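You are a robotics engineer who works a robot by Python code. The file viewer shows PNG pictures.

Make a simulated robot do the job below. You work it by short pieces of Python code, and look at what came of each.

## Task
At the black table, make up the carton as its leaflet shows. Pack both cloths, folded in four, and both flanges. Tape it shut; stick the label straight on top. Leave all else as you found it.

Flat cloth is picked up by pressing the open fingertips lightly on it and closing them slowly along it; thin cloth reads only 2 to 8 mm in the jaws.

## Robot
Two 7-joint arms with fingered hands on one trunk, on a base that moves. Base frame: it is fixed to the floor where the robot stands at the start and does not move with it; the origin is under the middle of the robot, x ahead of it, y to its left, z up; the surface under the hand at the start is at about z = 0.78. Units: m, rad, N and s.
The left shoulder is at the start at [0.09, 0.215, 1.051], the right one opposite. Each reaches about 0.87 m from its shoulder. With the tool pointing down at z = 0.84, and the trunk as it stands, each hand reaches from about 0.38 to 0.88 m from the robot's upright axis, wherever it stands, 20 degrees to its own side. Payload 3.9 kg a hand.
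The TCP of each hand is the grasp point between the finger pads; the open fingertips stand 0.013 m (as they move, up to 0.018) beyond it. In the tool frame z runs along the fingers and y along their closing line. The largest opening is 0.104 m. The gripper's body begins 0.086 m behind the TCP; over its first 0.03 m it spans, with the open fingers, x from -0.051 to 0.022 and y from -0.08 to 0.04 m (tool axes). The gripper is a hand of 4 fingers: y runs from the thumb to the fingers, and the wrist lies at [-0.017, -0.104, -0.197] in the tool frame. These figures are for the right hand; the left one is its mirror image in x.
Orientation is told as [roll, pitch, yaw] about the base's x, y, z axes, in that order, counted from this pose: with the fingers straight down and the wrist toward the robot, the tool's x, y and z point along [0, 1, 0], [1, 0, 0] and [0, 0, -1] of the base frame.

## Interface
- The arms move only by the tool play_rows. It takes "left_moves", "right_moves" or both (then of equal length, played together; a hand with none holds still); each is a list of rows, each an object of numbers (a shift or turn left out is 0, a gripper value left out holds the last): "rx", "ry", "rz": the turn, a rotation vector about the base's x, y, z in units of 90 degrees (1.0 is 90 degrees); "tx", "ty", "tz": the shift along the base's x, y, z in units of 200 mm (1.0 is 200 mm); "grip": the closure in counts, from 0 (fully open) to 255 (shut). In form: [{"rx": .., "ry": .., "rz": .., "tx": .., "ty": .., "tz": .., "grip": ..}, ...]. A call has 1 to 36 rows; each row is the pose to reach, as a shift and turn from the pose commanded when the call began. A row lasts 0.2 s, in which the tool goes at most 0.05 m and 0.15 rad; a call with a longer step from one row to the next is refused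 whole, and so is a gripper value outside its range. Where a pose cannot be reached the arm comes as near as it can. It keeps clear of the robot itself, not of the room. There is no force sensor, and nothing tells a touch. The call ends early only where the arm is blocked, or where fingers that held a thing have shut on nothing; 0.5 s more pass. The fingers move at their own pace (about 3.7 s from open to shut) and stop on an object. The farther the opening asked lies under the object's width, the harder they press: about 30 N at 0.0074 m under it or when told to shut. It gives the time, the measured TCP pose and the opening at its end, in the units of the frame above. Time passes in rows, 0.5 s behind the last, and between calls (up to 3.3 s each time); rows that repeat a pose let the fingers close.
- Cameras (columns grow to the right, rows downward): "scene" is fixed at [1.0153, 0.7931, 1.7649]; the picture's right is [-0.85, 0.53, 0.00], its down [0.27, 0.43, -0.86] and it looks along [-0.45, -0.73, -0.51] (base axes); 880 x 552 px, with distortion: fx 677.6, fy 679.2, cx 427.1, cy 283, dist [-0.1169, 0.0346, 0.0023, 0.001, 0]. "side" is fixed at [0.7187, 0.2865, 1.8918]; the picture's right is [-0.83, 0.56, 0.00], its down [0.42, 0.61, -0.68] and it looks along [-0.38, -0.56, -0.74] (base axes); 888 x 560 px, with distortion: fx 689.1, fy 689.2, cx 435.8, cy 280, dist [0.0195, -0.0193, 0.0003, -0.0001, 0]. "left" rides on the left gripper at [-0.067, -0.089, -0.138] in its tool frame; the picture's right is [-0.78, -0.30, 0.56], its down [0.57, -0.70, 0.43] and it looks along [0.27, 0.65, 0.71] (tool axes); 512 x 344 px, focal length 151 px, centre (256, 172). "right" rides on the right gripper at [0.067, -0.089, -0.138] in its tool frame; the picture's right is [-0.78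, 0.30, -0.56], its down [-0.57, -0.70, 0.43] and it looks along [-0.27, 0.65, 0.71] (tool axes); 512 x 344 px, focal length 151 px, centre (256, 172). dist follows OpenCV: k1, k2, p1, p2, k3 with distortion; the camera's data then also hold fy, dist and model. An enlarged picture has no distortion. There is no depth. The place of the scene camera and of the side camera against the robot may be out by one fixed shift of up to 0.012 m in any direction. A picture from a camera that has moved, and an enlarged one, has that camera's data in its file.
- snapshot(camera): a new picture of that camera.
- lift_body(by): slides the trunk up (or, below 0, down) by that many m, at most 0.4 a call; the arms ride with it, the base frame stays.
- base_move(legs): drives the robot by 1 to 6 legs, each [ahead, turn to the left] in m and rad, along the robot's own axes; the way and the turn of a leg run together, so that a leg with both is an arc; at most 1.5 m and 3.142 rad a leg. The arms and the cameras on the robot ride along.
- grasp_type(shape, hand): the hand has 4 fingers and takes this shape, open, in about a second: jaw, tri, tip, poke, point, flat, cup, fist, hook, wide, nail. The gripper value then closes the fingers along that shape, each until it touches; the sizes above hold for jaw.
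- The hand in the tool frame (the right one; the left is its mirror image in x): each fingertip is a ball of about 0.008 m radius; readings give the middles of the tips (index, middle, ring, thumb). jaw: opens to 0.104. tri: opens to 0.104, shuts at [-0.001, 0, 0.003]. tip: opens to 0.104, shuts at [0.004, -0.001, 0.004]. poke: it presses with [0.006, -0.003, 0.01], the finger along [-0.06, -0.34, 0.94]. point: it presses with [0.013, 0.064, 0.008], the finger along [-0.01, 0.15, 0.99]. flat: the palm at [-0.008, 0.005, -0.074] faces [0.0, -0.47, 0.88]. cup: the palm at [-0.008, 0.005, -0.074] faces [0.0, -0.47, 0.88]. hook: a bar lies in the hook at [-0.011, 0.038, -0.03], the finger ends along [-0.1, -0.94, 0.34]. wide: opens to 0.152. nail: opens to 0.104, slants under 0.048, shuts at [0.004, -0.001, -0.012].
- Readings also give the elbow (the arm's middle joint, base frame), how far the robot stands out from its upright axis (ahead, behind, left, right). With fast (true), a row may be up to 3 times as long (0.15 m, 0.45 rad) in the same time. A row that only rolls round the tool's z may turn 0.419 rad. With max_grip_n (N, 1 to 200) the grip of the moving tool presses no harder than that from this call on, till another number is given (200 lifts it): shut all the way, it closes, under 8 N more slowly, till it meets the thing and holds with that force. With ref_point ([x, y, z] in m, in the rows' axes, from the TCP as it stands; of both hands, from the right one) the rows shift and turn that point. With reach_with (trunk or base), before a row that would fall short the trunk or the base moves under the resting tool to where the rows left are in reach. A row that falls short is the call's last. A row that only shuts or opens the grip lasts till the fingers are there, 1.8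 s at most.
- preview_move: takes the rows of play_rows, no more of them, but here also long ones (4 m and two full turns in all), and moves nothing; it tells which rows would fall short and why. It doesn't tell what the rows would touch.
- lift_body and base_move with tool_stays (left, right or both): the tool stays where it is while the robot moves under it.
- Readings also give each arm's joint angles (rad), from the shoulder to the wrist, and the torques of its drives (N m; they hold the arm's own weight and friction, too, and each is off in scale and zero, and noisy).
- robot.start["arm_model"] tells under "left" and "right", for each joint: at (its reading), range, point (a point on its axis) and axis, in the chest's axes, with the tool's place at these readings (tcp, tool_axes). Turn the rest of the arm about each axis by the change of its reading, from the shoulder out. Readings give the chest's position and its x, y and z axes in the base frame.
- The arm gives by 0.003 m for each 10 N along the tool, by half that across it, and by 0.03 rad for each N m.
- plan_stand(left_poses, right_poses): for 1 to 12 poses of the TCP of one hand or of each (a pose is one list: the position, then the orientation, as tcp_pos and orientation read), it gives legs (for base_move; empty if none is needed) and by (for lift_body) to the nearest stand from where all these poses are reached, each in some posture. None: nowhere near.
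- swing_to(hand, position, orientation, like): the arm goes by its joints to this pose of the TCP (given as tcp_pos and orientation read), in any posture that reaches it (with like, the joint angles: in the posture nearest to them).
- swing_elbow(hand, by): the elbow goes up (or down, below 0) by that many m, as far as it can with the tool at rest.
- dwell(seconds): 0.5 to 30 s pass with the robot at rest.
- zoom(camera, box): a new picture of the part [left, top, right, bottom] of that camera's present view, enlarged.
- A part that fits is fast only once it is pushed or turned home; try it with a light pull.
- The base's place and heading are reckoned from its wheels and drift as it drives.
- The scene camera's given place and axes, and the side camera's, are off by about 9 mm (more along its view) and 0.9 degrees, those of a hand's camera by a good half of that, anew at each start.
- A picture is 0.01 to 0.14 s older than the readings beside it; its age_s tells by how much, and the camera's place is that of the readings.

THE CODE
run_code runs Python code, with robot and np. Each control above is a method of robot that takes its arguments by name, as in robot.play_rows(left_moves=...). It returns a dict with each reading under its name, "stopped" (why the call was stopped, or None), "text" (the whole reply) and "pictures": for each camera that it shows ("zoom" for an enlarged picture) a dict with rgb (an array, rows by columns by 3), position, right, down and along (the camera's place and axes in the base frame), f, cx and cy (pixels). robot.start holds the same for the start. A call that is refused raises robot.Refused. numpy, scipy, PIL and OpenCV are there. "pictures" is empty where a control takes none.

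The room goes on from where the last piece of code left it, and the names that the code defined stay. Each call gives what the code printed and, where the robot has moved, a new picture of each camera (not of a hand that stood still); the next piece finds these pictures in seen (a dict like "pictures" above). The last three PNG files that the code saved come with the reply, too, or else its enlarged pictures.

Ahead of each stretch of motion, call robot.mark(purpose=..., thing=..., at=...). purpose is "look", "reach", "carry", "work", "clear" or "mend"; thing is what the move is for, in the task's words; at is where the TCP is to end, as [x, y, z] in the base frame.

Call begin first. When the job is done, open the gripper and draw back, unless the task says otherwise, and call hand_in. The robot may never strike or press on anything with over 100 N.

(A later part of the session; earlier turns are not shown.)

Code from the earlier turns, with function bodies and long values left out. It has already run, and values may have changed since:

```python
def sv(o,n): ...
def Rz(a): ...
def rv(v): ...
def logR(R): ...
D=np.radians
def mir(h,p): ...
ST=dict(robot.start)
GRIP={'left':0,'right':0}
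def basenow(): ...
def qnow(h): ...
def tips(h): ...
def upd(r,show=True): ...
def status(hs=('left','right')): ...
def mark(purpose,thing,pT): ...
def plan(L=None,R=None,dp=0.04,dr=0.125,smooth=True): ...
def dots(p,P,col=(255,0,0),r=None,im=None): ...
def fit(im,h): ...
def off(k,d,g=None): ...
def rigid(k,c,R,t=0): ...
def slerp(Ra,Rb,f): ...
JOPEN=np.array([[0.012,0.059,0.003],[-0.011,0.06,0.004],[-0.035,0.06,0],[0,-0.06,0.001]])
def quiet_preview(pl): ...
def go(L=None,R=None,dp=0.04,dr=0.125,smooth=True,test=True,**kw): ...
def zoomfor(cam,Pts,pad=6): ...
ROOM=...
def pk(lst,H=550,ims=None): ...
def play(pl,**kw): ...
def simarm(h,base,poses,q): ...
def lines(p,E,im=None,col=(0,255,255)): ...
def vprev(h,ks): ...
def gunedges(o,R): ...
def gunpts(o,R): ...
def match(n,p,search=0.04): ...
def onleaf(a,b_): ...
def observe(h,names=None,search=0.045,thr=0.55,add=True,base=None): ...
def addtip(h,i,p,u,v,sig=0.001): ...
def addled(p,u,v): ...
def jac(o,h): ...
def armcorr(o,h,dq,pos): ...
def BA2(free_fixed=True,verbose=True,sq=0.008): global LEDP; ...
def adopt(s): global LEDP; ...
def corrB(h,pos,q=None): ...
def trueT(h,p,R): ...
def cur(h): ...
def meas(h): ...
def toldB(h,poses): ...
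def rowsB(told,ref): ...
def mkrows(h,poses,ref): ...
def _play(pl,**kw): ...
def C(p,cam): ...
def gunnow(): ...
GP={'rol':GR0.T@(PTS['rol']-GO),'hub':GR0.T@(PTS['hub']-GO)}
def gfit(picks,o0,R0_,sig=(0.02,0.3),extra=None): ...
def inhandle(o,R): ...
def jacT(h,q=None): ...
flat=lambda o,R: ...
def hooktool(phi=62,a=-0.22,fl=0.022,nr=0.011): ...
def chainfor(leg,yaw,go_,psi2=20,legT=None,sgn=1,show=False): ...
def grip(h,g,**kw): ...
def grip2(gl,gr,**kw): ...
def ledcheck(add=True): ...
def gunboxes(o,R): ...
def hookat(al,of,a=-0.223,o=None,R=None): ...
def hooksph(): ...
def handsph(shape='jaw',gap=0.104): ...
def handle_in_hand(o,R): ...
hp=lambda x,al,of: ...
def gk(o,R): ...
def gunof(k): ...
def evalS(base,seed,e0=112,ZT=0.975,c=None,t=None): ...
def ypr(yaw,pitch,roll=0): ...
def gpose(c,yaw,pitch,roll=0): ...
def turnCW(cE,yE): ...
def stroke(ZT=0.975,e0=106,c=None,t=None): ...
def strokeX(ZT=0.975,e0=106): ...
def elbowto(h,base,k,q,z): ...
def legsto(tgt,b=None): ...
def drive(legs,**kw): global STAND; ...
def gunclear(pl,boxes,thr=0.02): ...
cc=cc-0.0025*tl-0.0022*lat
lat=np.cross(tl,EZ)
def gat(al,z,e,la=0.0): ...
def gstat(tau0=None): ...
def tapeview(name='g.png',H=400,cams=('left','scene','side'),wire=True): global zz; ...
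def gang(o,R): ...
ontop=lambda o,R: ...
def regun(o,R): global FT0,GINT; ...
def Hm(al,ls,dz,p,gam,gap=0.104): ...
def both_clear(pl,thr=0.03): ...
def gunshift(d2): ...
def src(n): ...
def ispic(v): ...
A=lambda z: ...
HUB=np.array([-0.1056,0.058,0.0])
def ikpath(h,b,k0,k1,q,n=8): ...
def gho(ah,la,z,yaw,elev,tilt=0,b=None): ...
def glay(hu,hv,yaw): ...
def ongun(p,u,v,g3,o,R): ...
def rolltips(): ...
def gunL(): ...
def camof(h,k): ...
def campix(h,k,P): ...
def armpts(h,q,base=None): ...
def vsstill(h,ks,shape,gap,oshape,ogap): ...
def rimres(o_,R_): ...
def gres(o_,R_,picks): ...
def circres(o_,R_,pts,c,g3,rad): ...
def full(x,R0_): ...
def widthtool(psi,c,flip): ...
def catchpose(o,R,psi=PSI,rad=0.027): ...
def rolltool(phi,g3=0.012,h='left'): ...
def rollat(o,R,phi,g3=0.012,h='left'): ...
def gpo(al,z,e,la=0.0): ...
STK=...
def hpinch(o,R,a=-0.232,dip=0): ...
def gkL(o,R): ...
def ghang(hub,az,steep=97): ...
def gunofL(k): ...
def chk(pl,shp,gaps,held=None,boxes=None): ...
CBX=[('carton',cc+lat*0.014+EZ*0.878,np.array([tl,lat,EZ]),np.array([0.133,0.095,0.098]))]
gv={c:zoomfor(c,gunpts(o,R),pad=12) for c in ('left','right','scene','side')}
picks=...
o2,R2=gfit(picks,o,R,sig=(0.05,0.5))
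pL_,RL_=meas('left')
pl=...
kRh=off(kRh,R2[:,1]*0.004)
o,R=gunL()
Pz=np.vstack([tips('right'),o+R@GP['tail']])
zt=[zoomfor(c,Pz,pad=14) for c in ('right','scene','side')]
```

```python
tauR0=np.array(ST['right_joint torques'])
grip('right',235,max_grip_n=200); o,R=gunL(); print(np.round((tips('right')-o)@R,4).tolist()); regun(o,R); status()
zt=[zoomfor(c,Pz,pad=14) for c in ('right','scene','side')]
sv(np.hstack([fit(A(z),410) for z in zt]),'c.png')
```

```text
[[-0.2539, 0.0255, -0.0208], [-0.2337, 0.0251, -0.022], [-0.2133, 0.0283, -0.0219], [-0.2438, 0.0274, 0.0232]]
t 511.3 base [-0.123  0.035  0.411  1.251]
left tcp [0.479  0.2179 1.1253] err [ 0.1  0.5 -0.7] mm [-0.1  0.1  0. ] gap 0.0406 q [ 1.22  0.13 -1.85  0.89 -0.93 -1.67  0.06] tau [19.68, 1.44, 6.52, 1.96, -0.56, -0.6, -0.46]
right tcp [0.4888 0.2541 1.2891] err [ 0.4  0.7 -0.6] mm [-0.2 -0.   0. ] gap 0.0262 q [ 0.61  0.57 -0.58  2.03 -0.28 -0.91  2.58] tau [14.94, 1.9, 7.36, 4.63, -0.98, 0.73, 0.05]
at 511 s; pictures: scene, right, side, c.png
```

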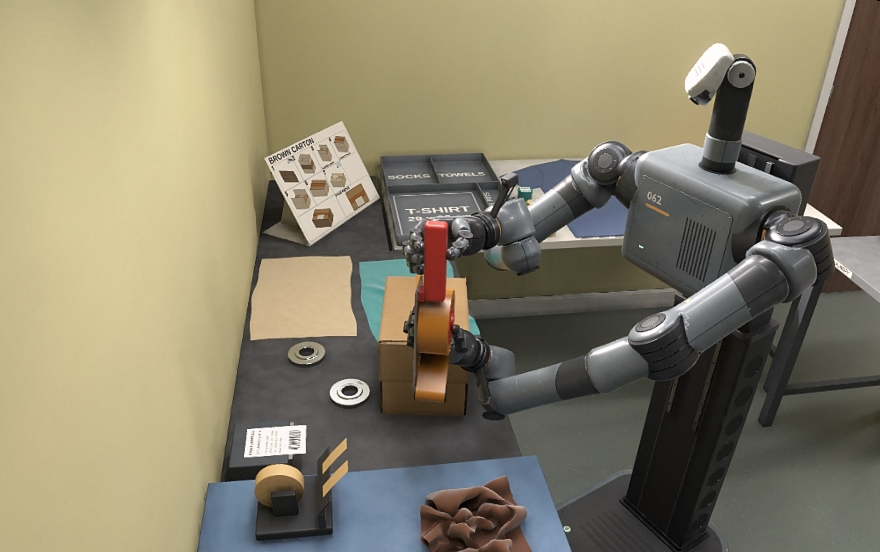

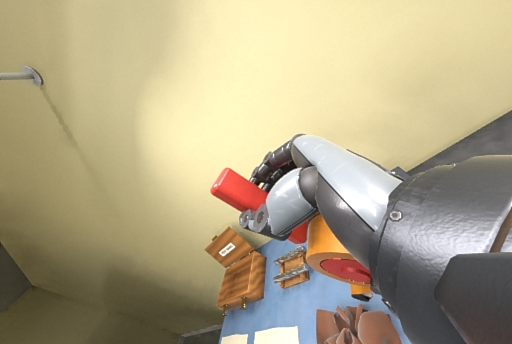

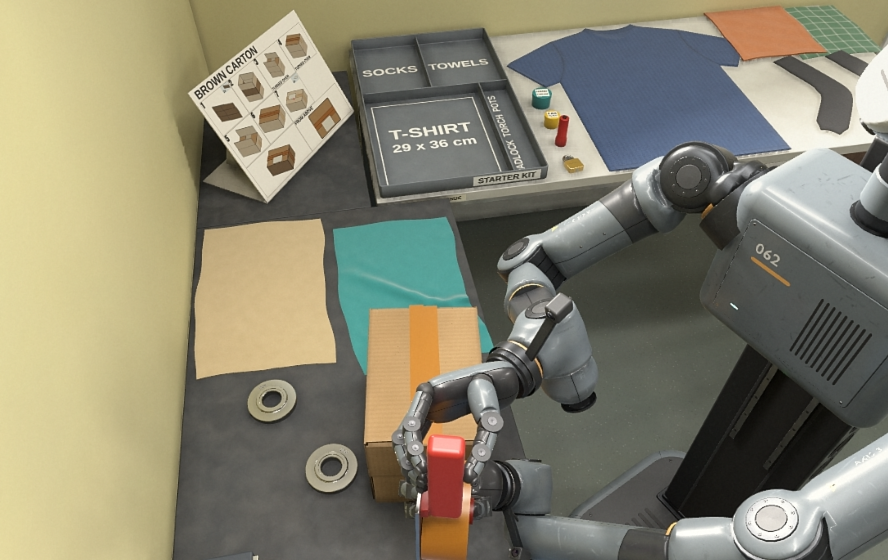

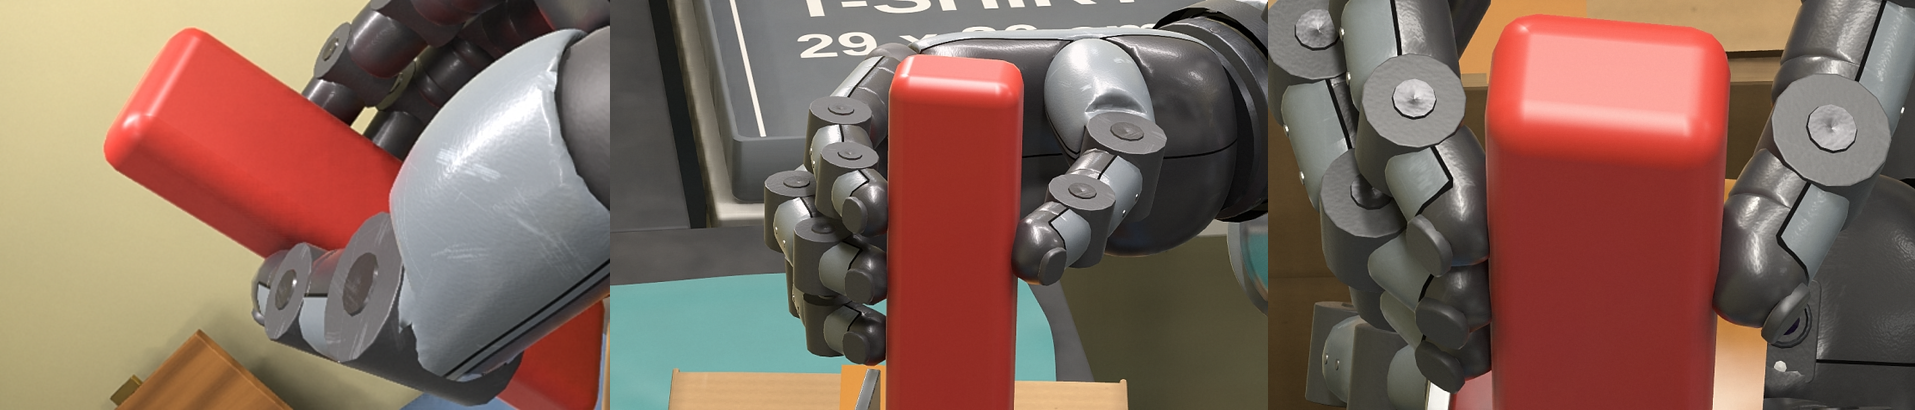

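```python
cc=cc+lat*0.015
o,R=gunnow()
def yawgun(az,dp=(0,0,0)):
    o,R=gunnow(); c=o+R@[-0.245,0.026,0]; Rr=Rz(D(az)-np.arctan2(R[1,2],R[0,2])%(2*np.pi)); return c+Rr@(o-c)+np.array(dp),Rr@R
for az,phi in ((163,125),(178,125),(190,125),(178,110),(178,140)):
    o_,R_=yawgun(az); kg=rollat(o_,R_,phi,0.009); l0=cur('left')
    la=off(l0,-l0[1][:,2]*0.05,90); kp=off(kg,-kg[1][:,2]*0.045,0)
    lb=(la[0]+R[:,2]*0.10+[0,0,0.0],slerp(l0[1],kg[1],0.3),60); lc=(kp[0]-kg[1][:,2]*0.02+[0,0,-0.015],slerp(l0[1],kg[1],0.75),10)
    kr=gk(o_,R_); r0=cur('right')
    pl=plan(L=[la,lb,lc,kp,kg],R=[r0,(r0[0],slerp(r0[1],kr[1],0.4)),kr,kr,kr],dp=0.035,dr=0.12)
    print('==',az,phi); chk(pl,{'left':'jaw','right':'jaw'},{'left':0.12,'right':0.03},'right',ROOM+CBX)
    ks=[k[:2] for k in pl['left']]+[rollat(*gpo(*s),phi,0.009) for s in [(0.2,1.04,85),(0.12,1.03,70)]+STK[5:]]
    rs=simarm('left',basenow(),ks,qnow('left')); print([(round(r[1],3),np.round(r[0],1).tolist()) for r in rs[-5::2]])
    print(vprev('left',[la,lb,lc,kp,kg]+ks[-7:])[:200])
```

```text
== 163 125
left n 22 ik 0.0000 m 0.36 [ 1.5  0.9 -1.7  1.5 -2.  -0.9  2.6] box [(12, 1, 'carton'), (27, 0, 'carton'), (27, 2, 'carton'), (47, 3, 'carton')]
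right n 22 ik 0.0001 m 0.47 [ 0.5  0.1 -0.4  2.  -0.3 -0.9  2. ] box [(74, 0, 'carton'), (77, 1, 'carton'), (80, 2, 'carton'), (83, 3, 'carton')]
arms [110, 134, 132, 124, 117, 108, 97, 88, 82, 76, 71, 65, 57, 52, 48, 48, 49, 45, 43, 40, 32, 28]
gun-other [21, 30, 15, -1, 4, 9, 13, 14, 11, 9, 10, 11, 12, 13, 14, 16, 18, 17, 17, 16, -9, -12]
gun-box [(129, 13, 'disp'), (129, 14, 'disp'), (129, 15, 'disp')]
[(np.float64(0.0), [1.0, 0.2, -1.5, 1.3, -1.6, -1.0, 2.0]), (np.float64(0.0), [0.9, 0.3, -1.4, 1.2, -1.6, -1.2, 2.7]), (np.float64(0.013), [0.6, 0.2, -1.2, 1.0, -1.7, -1.2, 3.0])]
left hand would fall short: row 12 (row 12: joint 7 at its end (1 is at the shoulder); short by 0.015 m and 0.035 rad; another posture of the arm reaches the last pose; with reach_with the robot looks
== 178 125
left n 20 ik 0.0000 m 0.36 [ 1.2  0.9 -1.5  1.6 -1.8 -0.7  2.2] box [(12, 1, 'carton'), (27, 0, 'carton'), (27, 2, 'carton'), (48, 3, 'carton')]
right n 20 ik 0.0001 m 0.45 [ 0.5  0.3 -0.3  2.1  0.2 -0.8  1.9] box [(74, 0, 'carton'), (77, 1, 'carton'), (79, 2, 'carton'), (81, 3, 'carton')]
arms [111, 133, 132, 126, 122, 110, 100, 92, 85, 77, 68, 61, 56, 54, 50, 46, 44, 40, 32, 28]
gun-other [21, 31, 10, -1, 2, 5, 13, 9, 7, 10, 12, 15, 17, 19, 20, 20, 18, 16, -9, -12]
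gun-box [(130, 0, 'disp'), (130, 1, 'disp'), (130, 2, 'disp')]
[(np.float64(0.0), [1.0, 0.2, -1.4, 1.3, -1.6, -0.9, 2.0]), (np.float64(0.0), [0.8, 0.3, -1.4, 1.2, -1.6, -1.2, 2.7]), (np.float64(0.011), [0.8, 0.2, -1.4, 1.0, -1.4, -1.4, 3.0])]
left hand would fall short: row 12 (row 12: joint 7 at its end (1 is at the shoulder); short by 0.013 m and 0.035 rad; another posture of the arm reaches the last pose; with reach_with the robot looks
== 190 125
left n 19 ik 0.0000 m 0.36 [ 1.1  0.8 -1.3  1.7 -1.5 -0.6  1.7] box [(12, 1, 'carton'), (26, 2, 'carton'), (27, 0, 'carton'), (46, 3, 'carton')]
right n 19 ik 0.0001 m 0.45 [ 0.6  0.6 -0.3  2.   0.7 -0.6  1.8] box [(74, 0, 'carton'), (74, 10, 'carton'), (74, 11, 'carton'), (74, 18, 'carton')]
arms [110, 134, 130, 124, 119, 110, 103, 94, 85, 76, 68, 62, 56, 51, 47, 44, 40, 32, 28]
gun-other [21, 30, 8, -2, 0, 3, 13, 9, 9, 12, 15, 18, 22, 23, 22, 19, 17, -9, -12]
gun-box [(130, 0, 'disp'), (130, 1, 'disp'), (131, 2, 'disp')]
[(np.float64(0.0), [1.0, 0.2, -1.4, 1.3, -1.7, -0.9, 2.0]), (np.float64(0.0), [0.8, 0.3, -1.3, 1.2, -1.6, -1.2, 2.7]), (np.float64(0.013), [0.7, 0.2, -1.4, 1.0, -1.5, -1.3, 3.0])]
left hand would fall short: row 12 (row 12: joint 7 at its end (1 is at the shoulder); short by 0.013 m and 0.035 rad; another posture of the arm reaches the last pose; with reach_with the robot looks
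== 178 110
left n 19 ik 0.0000 m 0.36 [ 1.3  1.  -1.5  1.6 -1.9 -0.5  2.1] box [(12, 1, 'carton'), (27, 0, 'carton'), (29, 2, 'carton'), (51, 3, 'carton')]
right n 19 ik 0.0001 m 0.45 [ 0.5  0.3 -0.3  2.1  0.2 -0.8  1.9] box [(74, 0, 'carton'), (77, 1, 'carton'), (79, 2, 'carton'), (81, 3, 'carton')]
arms [110, 133, 131, 128, 122, 111, 103, 95, 89, 81, 72, 65, 59, 56, 51, 46, 41, 36, 34]
gun-other [21, 31, 10, 0, 3, 6, 14, 11, 8, 9, 12, 15, 17, 19, 21, 19, 18, -8, -11]
gun-box [(130, 0, 'disp'), (130, 1, 'disp'), (130, 2, 'disp')]
[(np.float64(0.0), [1.1, 0.3, -1.4, 1.4, -1.7, -0.8, 1.9]), (np.float64(0.0), [0.9, 0.4, -1.4, 1.3, -1.7, -1.1, 2.6]), (np.float64(0.001), [0.8, 0.2, -1.5, 0.9, -1.6, -1.4, 3.0])]
every row is in reach
== 178 140
left n 22 ik 0.0000 m 0.36 [ 1.1  0.9 -1.4  1.6 -1.7 -0.8  2.2] box [(12, 1, 'carton'), (24, 2, 'carton'), (27, 0, 'carton'), (40, 3, 'carton')]
right n 22 ik 0.0001 m 0.45 [ 0.5  0.3 -0.3  2.1  0.2 -0.8  1.9] box [(74, 0, 'carton'), (77, 1, 'carton'), (79, 2, 'carton'), (81, 3, 'carton')]
arms [110, 134, 132, 125, 121, 112, 102, 93, 85, 79, 70, 62, 56, 53, 52, 51, 50, 48, 47, 44, 36, 32]
gun-other [21, 30, 13, -3, 1, 4, 7, 8, 7, 9, 11, 13, 15, 17, 18, 19, 19, 19, 18, 16, -6, -8]
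gun-box [(130, 0, 'disp'), (130, 1, 'disp'), (130, 2, 'disp')]
[(np.float64(0.0), [0.9, 0.1, -1.4, 1.2, -1.6, -1.1, 2.2]), (np.float64(0.0), [0.8, 0.3, -1.3, 1.2, -1.5, -1.2, 2.8]), (np.float64(0.016), [0.4, 0.1, -1.0, 1.1, -1.8, -1.1, 3.0])]
left hand would fall short: row 12 (row 12: joint 7 at its end (1 is at the shoulder); short by 0.037 m and 0.14 rad; another posture of the arm reaches the last pose; with reach_with the robot looks
at 511 s; pictures: scene, side
```

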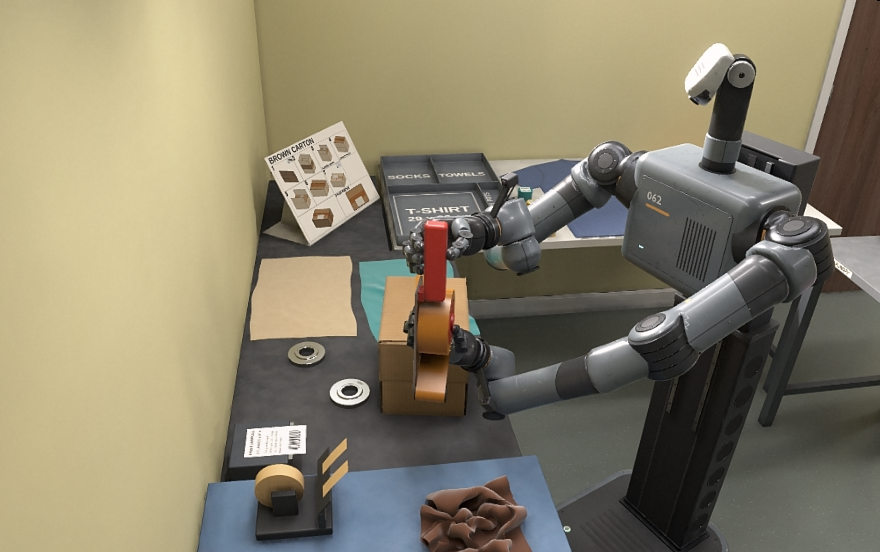

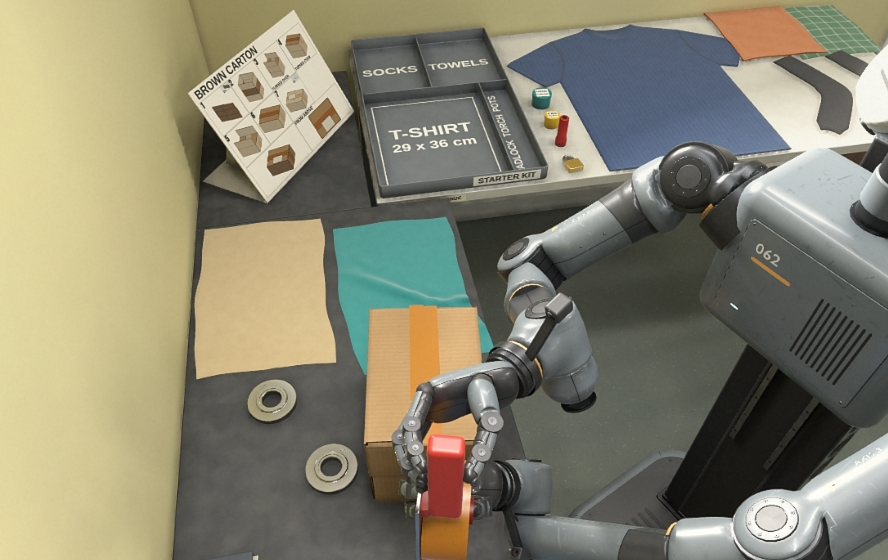

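```python
PHI=108; l0=cur('left'); r0=cur('right'); dG=l0[1][:,2]*0.04
o_,R_=yawgun(178,dG*0.5); kg=rollat(o_,R_,PHI,0.009); kp=off(kg,-kg[1][:,2]*0.04,0); kr=gk(o_,R_)
la=off(l0,-l0[1][:,2]*0.03,90)
lb=(la[0]+R[:,2]*0.105,slerp(l0[1],kg[1],0.22),60); lc=(kp[0]-kg[1][:,2]*0.025+[0,0,-0.03],slerp(l0[1],kg[1],0.72),10)
pl=plan(L=[la,lb,lc,kp],R=[off(r0,dG),(r0[0]+dG,slerp(r0[1],kr[1],0.3)),kr,kr],dp=0.03,dr=0.11)
chk(pl,{'left':'jaw','right':'jaw'},{'left':0.115,'right':0.03},'right',ROOM+CBX); print(quiet_preview(pl)[:100])
```

```text
left n 19 ik 0.0000 m 0.37 [ 1.3  1.1 -1.5  1.8 -1.9 -0.5  2.1] box [(23, 1, 'carton'), (29, 0, 'carton'), (44, 2, 'carton'), (57, 2, 'blue')]
right n 19 ik 0.0001 m 0.48 [ 0.6  0.3 -0.3  2.   0.2 -0.8  1.9] box [(73, 0, 'carton'), (76, 1, 'carton'), (76, 2, 'carton'), (78, 3, 'carton')]
arms [117, 141, 136, 131, 120, 111, 105, 100, 96, 91, 87, 83, 77, 72, 66, 61, 53, 46, 42]
gun-other [24, 33, 16, 19, 20, 25, 22, 19, 19, 15, 13, 12, 14, 15, 16, 16, 15, 13, 12]
gun-box [(134, 0, 'disp'), (140, 13, 'disp'), (140, 14, 'disp')]
every row is in reach
left fingertips at the last pose, as now bent (base frame): [[0.49, 0.02, 1.16
at 511 s; pictures: scene, side
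```

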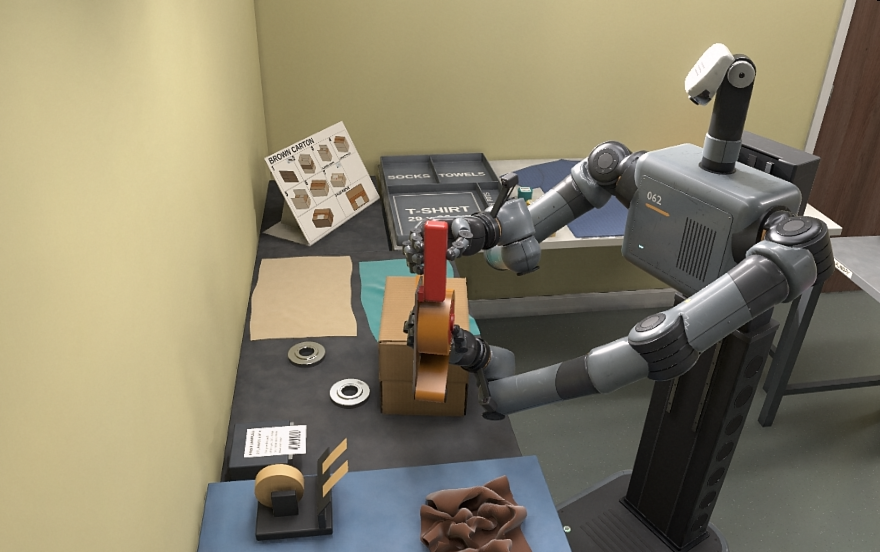

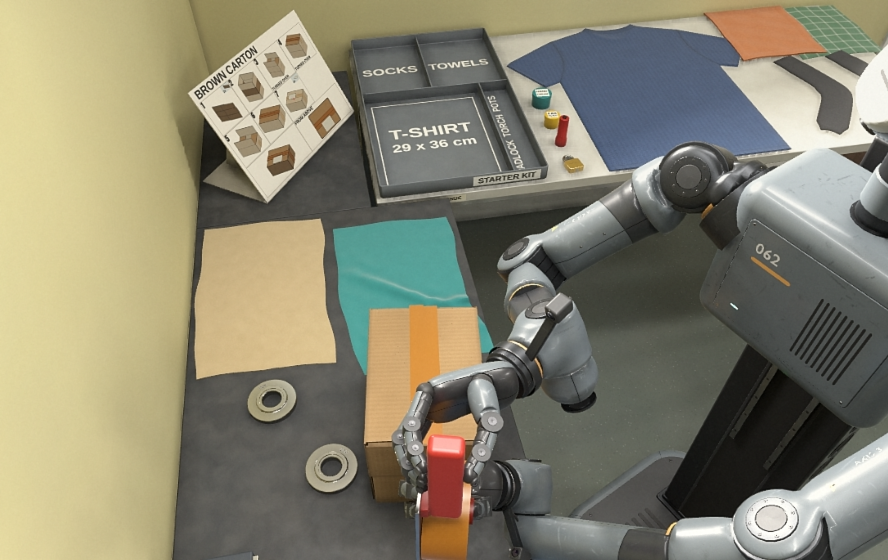

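```python
grip('left',95); status()
o,R=gunnow(); gv={c:zoomfor(c,gunpts(o,R),pad=12) for c in ('left','right','scene')}
sv(np.hstack([fit(lines(gv[c],gunedges(o,R)),420) for c in gv]),'a.png')
```

```text
t 512.9 base [-0.123  0.035  0.411  1.251]
left tcp [0.4793 0.2175 1.1255] err [ 0.3  0.1 -0.5] mm [ 0.1 -0.1  0. ] gap 0.092 q [ 1.22  0.13 -1.85  0.89 -0.93 -1.67  0.06] tau [17.16, 0.77, 5.39, 1.7, -0.28, -0.37, -0.19]
right tcp [0.4884 0.2541 1.2884] err [ 0.1  0.7 -1.3] mm [-0.1  0.2  0. ] gap 0.0259 q [ 0.61  0.57 -0.58  2.03 -0.28 -0.91  2.59] tau [17.33, 1.81, 9.19, 6.01, -1.55, 1.1, 0.05]
at 513 s; pictures: scene, left, side, a.png
```

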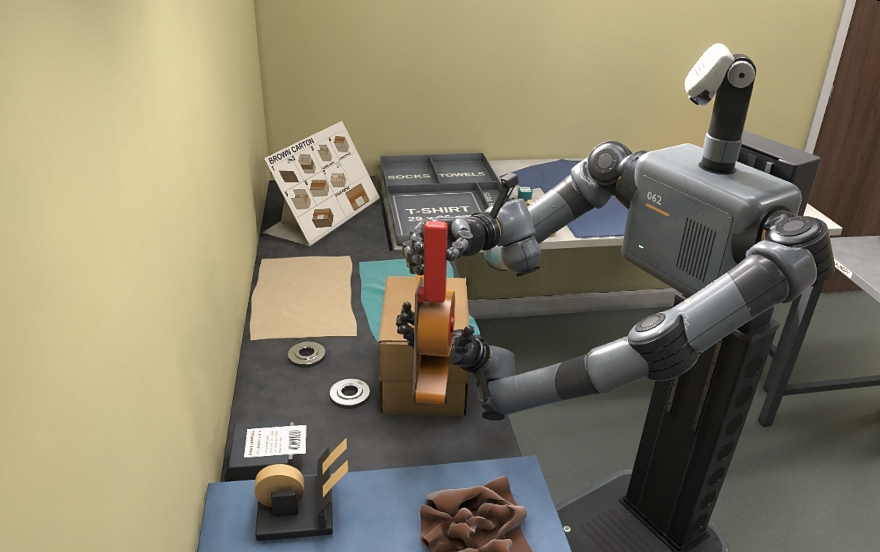

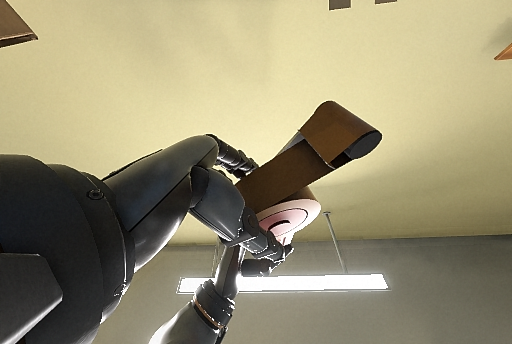

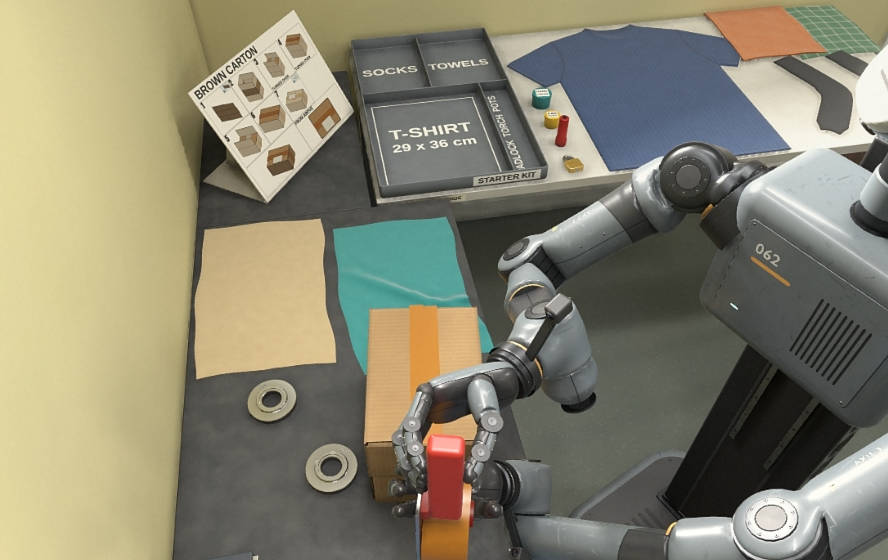

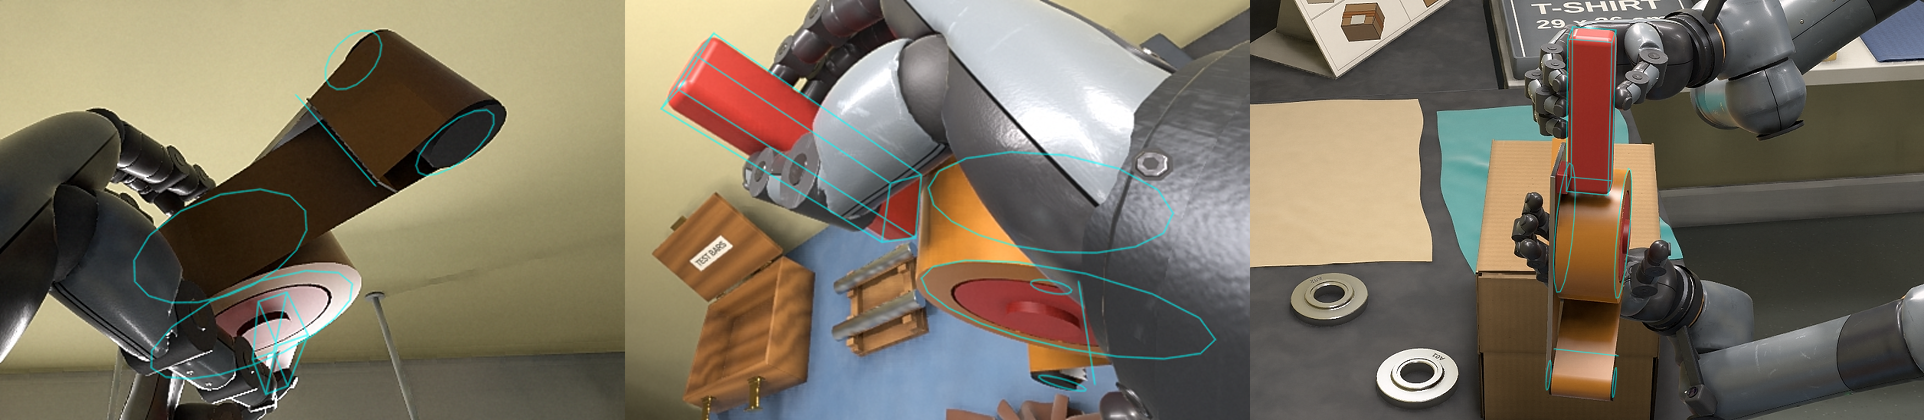

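```python
l0=cur('left'); r0=cur('right'); dG=l0[1][:,2]*0.052
o_,R_=yawgun(178,dG*0.5); kg=rollat(o_,R_,PHI,0.009); kp=off(kg,-kg[1][:,2]*0.045,0); kr=gk(o_,R_)
la=off(l0,-l0[1][:,2]*0.018,90)
lb=(la[0]+R[:,2]*0.11,slerp(l0[1],kg[1],0.22),60); lc=(kp[0]-kg[1][:,2]*0.028+[0,0,-0.03],slerp(l0[1],kg[1],0.72),10)
go(L=[la,lb,lc,kp],R=[off(r0,dG),(r0[0]+dG,slerp(r0[1],kr[1],0.3)),kr,kr],dp=0.03,dr=0.11); status()
o,R=gunnow(); gv={c:zoomfor(c,gunpts(o,R),pad=12) for c in ('left','right','scene','side')}
sv(np.hstack([fit(lines(gv[c],gunedges(o,R)),620) for c in ('scene','side')]),'b.png'); sv(np.hstack([fit(lines(gv[c],gunedges(o,R)),620) for c in ('left','right')]),'a.png')
```

```text
t 517.0 base [-0.123  0.035  0.411  1.251]
left tcp [0.4345 0.2439 1.1658] err [ 0.6  0.9 -0.8] mm [-0.1  0.1 -0. ] gap 0.1512 q [ 1.64  1.11 -1.9   1.8  -1.64 -0.72  2.01] tau [15.23, 2.9, 8.22, 1.41, 0.79, -0.83, -0.17]
right tcp [0.4929 0.2681 1.3098] err [ 0.2  1.  -0.7] mm [ 0.2  0.2 -0.2] gap 0.0259 q [ 0.68  0.7  -0.53  1.99  0.11 -0.66  2.44] tau [18.24, 3.73, 10.67, 5.34, -1.29, 1.31, 0.05]
at 517 s; pictures: scene, right, left, side, b.png, a.png
```

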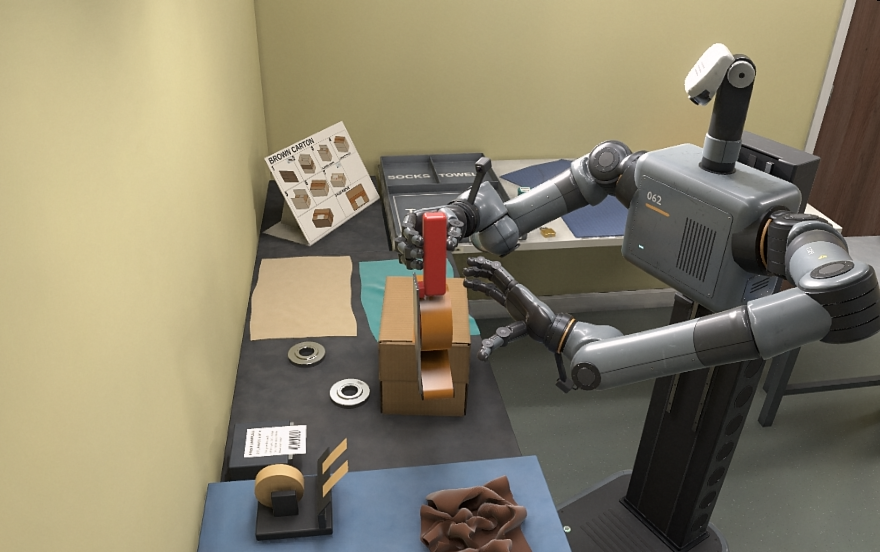

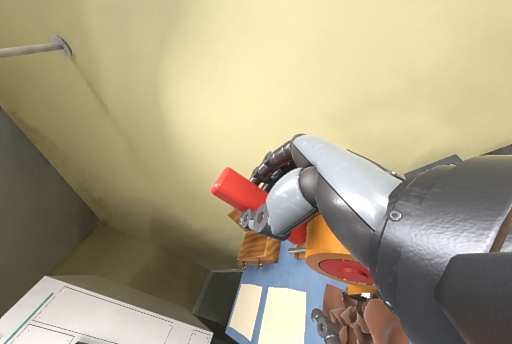

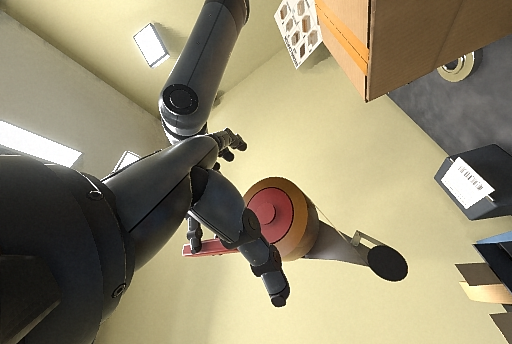

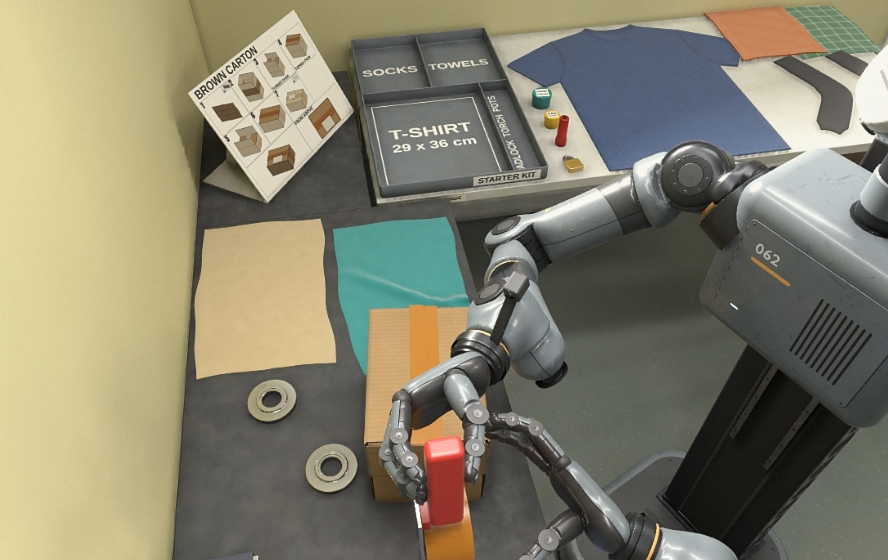

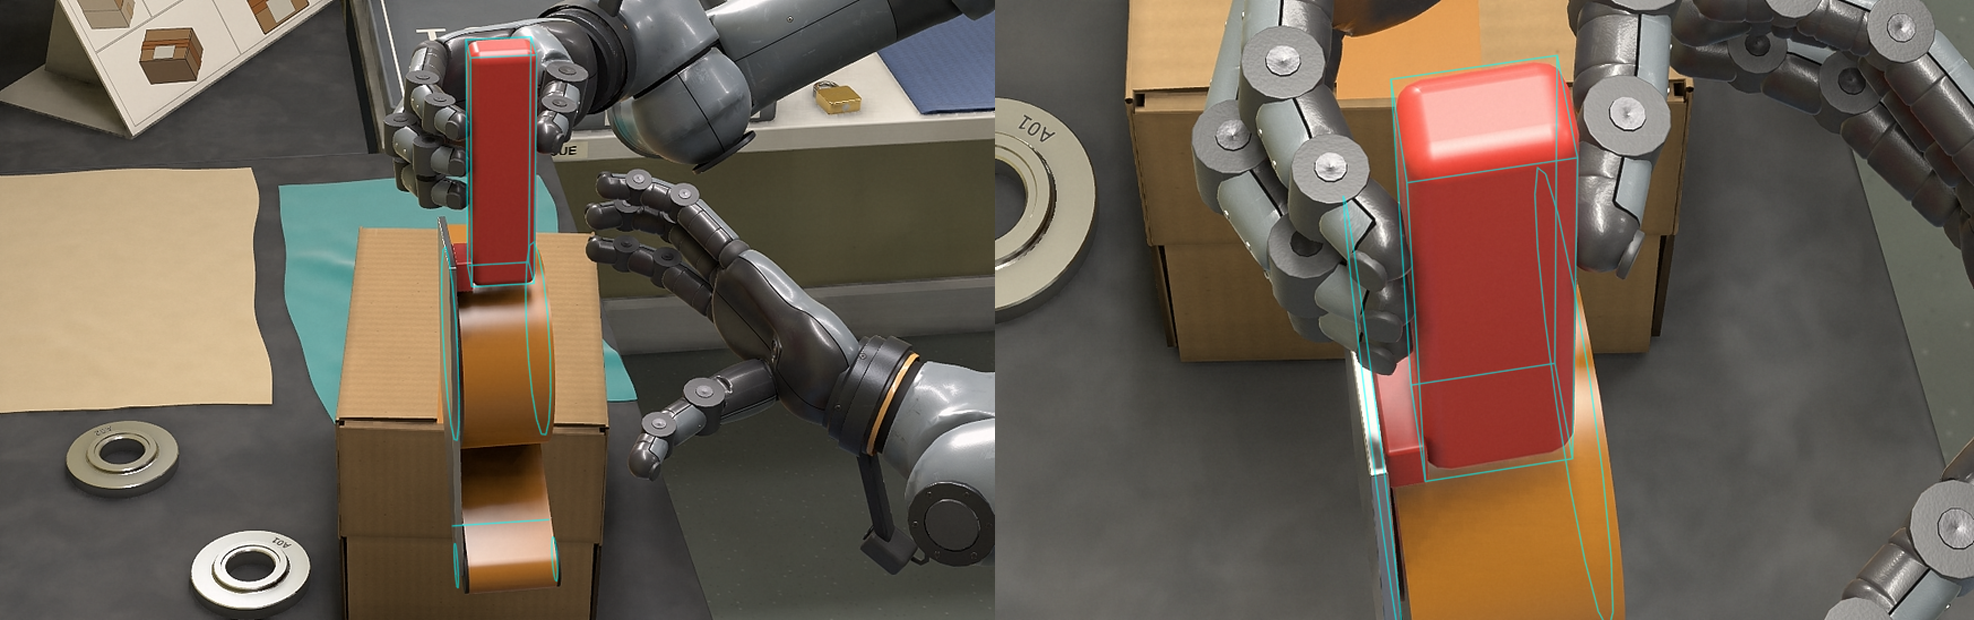

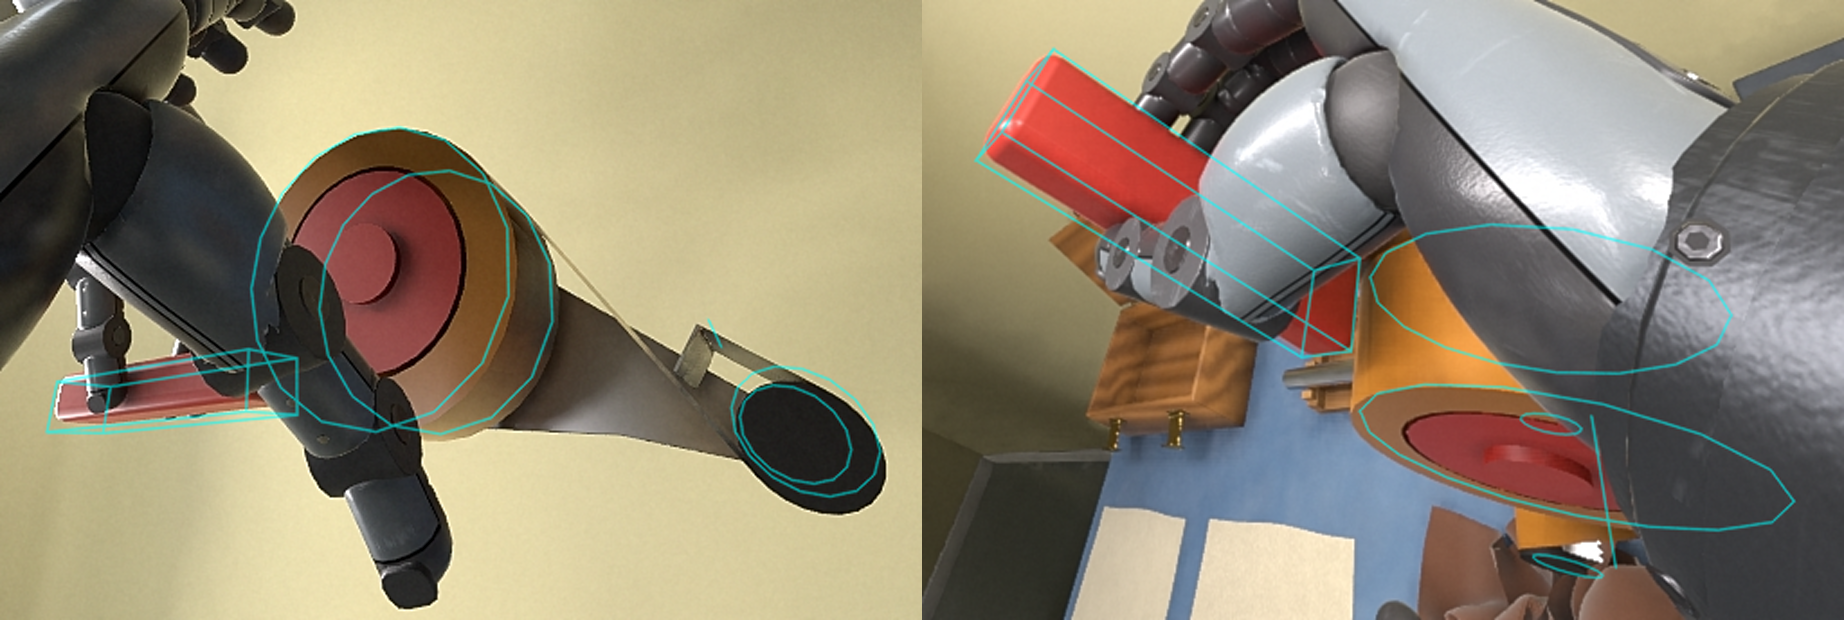

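```python
picks=pk([(501,47,'tail'),(1485,115,'tail'),(442,217,'pT'),(453,266,'pL'),(1377,473,'pL')],H=620,ims=[gv['scene'],gv['side']])+pk([(810,448,'rol'),(363,264,'hub'),(1024,108,'tail'),(1537,470,'hub')],H=620,ims=[gv['left'],gv['right']])
o2,R2=gfit(picks,o,R,sig=(0.05,0.5),extra=None); print(np.round((o2+R2@HUB-o-R@HUB)@R,4)); regun(o2,R2)
def rollat2(o,R,phi,g3=0.008,tilt=4,h='left'):
    k=rollat(o,R,phi,g3,h); c=o+R@(HUB+[0,0,g3]); return rigid(k,c,rv(k[1][:,0]*D(-tilt)))
kg=rollat2(o2,R2,PHI); print(np.round((mir('left',JOPEN)@kg[1].T+kg[0]-o2)@R2-HUB,4))
```

```text
res [ 0.8  1.9  0.4  0.2 -5.9  0.7 -0.9 -0.8 -0.2 -0.5 -0.9  0.8 -1.   0.5 -0.3  0.   1.2  1.3]
[ 0.0002 -0.0028 -0.0022]
[[-0.002   0.0612  0.0121]
 [-0.0242  0.0551  0.0112]
 [-0.047   0.0475  0.0152]
 [ 0.0233 -0.0555  0.0058]]
at 517 s; pictures: none, as the robot has not moved
```

```python
def rollat2(o,R,phi,g3=0.007,tilt=4,h='left'):
    k=rollat(o,R,phi,g3,h); c=o+R@(HUB+[0,0,g3]); return rigid(k,c,rv(k[1][:,0]*D(tilt)))
kg=rollat2(o2,R2,PHI); print(np.round((mir('left',JOPEN)@kg[1].T+kg[0]-o2)@R2-HUB,4))
pl=plan(L=[kg+(25,)],dp=0.014); vsstill('left',pl['left'],'jaw',0.135,'jaw',0.03)
play(pl); grip('left',150,max_grip_n=200); status(); rolltips(); print(ST['left_fingertips'])
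o,R=gunnow()
zt=[zoomfor(c,np.vstack([tips('left'),o+R@HUB]),pad=10) for c in ('left','right','scene')]
sv(np.hstack([fit(dots(z,tips('left'),r=0.008,im=lines(z,gunedges(o,R))),410) for z in zt]),'c.png')
```

```text
[[-0.002   0.0612  0.0029]
 [-0.0242  0.055   0.0018]
 [-0.0471  0.0479  0.0058]
 [ 0.0232 -0.0552  0.0132]]
[35, 33, 34, 34, 33]
t 520.2 base [-0.123  0.035  0.411  1.251]
left tcp [0.4821 0.2461 1.1641] err [-0.4  0.6 -0.8] mm [-0.3  0.   0.3] gap 0.1137 q [ 1.62  1.   -1.87  1.67 -1.48 -0.66  1.88] tau [17.72, 4.4, 9.76, 0.11, 0.84, -1.24, -0.27]
right tcp [0.4935 0.2682 1.3106] err [0.8 1.1 0.1] mm [ 0.1 -0.2 -0.6] gap 0.0248 q [ 0.68  0.69 -0.53  1.99  0.09 -0.66  2.44] tau [16.76, 2.6, 8.88, 5.22, -0.96, 1.24, 0.16]
[[0.051, 88.061, 0.003], [0.051, 113.502, 0.003], [0.056, 137.833, 0.007], [0.069, -67.315, 0.021]]
[[-0.0112, 0.0493, 0.0048], [0.0111, 0.0515, 0.0043], [0.0339, 0.0492, 0.0002], [0.0011, -0.0688, -0.004]]
at 520 s; pictures: scene, left, side, c.png
```

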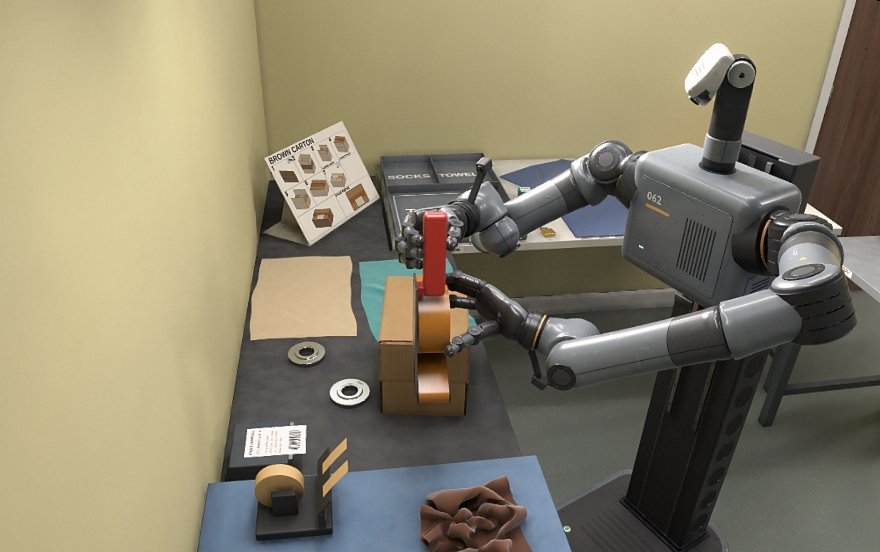

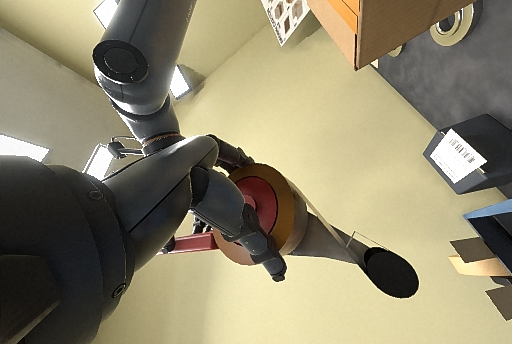

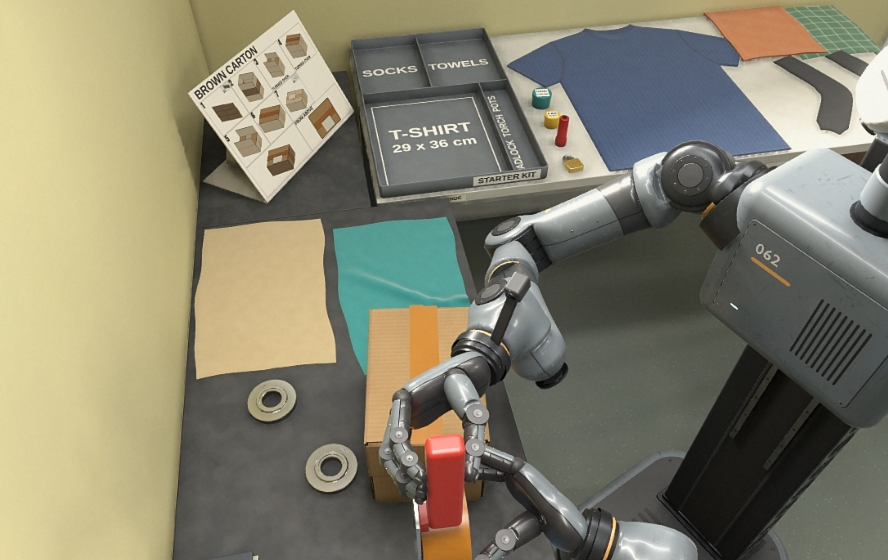

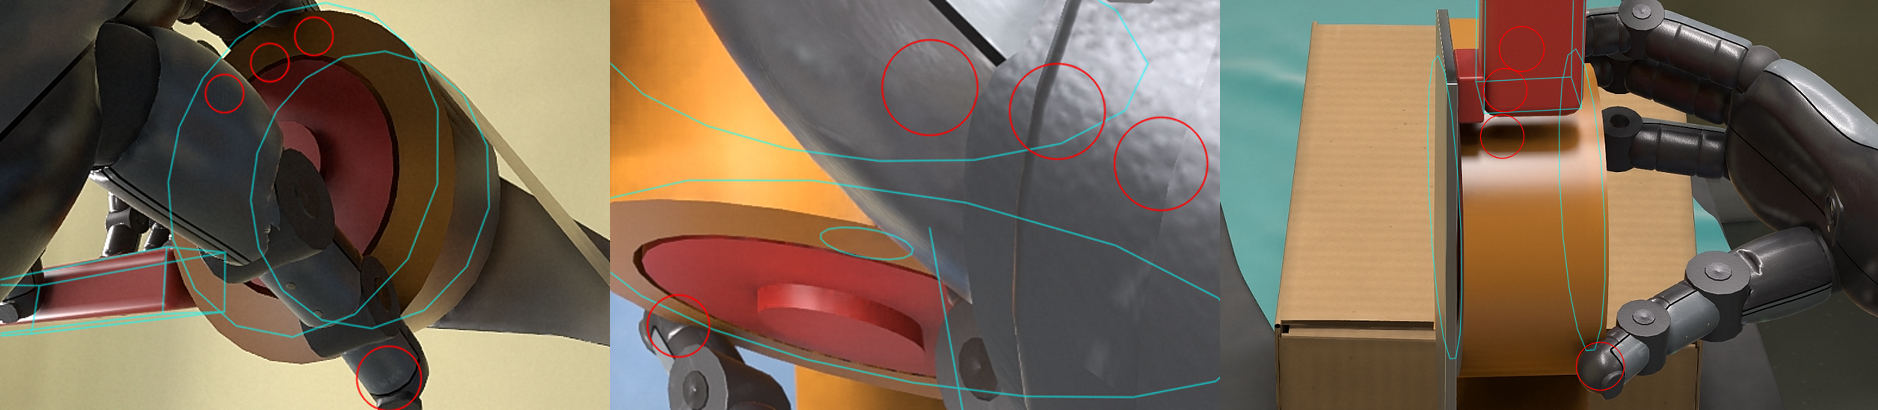

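```python
k=cur('left'); k1=off(k,-k[1][:,1]*0.002,52); k2=off(k,-k[1][:,1]*0.008+k[1][:,2]*0.001,52)
pl={'left':[k1,k1,k2,k2]}; play(pl); print(ST['left_fingertips'])
o,R=gunnow()
zt=[zoomfor(c,np.vstack([tips('left'),o+R@HUB]),pad=10) for c in ('left','scene')]
sv(np.hstack([fit(dots(z,tips('left'),r=0.008,im=lines(z,gunedges(o,R))),600) for z in zt]),'c.png'); rolltips()
```

```text
[[-0.0121, 0.0577, 0.003], [0.0112, 0.0569, 0.0037], [0.0337, 0.0515, -0.0001], [-0.0013, -0.0614, -0.0038]]
[[0.052, 87.502, 0.004], [0.049, 113.8, 0.003], [0.051, 140.346, 0.007], [0.07, -66.243, 0.018]]
at 523 s; pictures: scene, left, side, c.png
```

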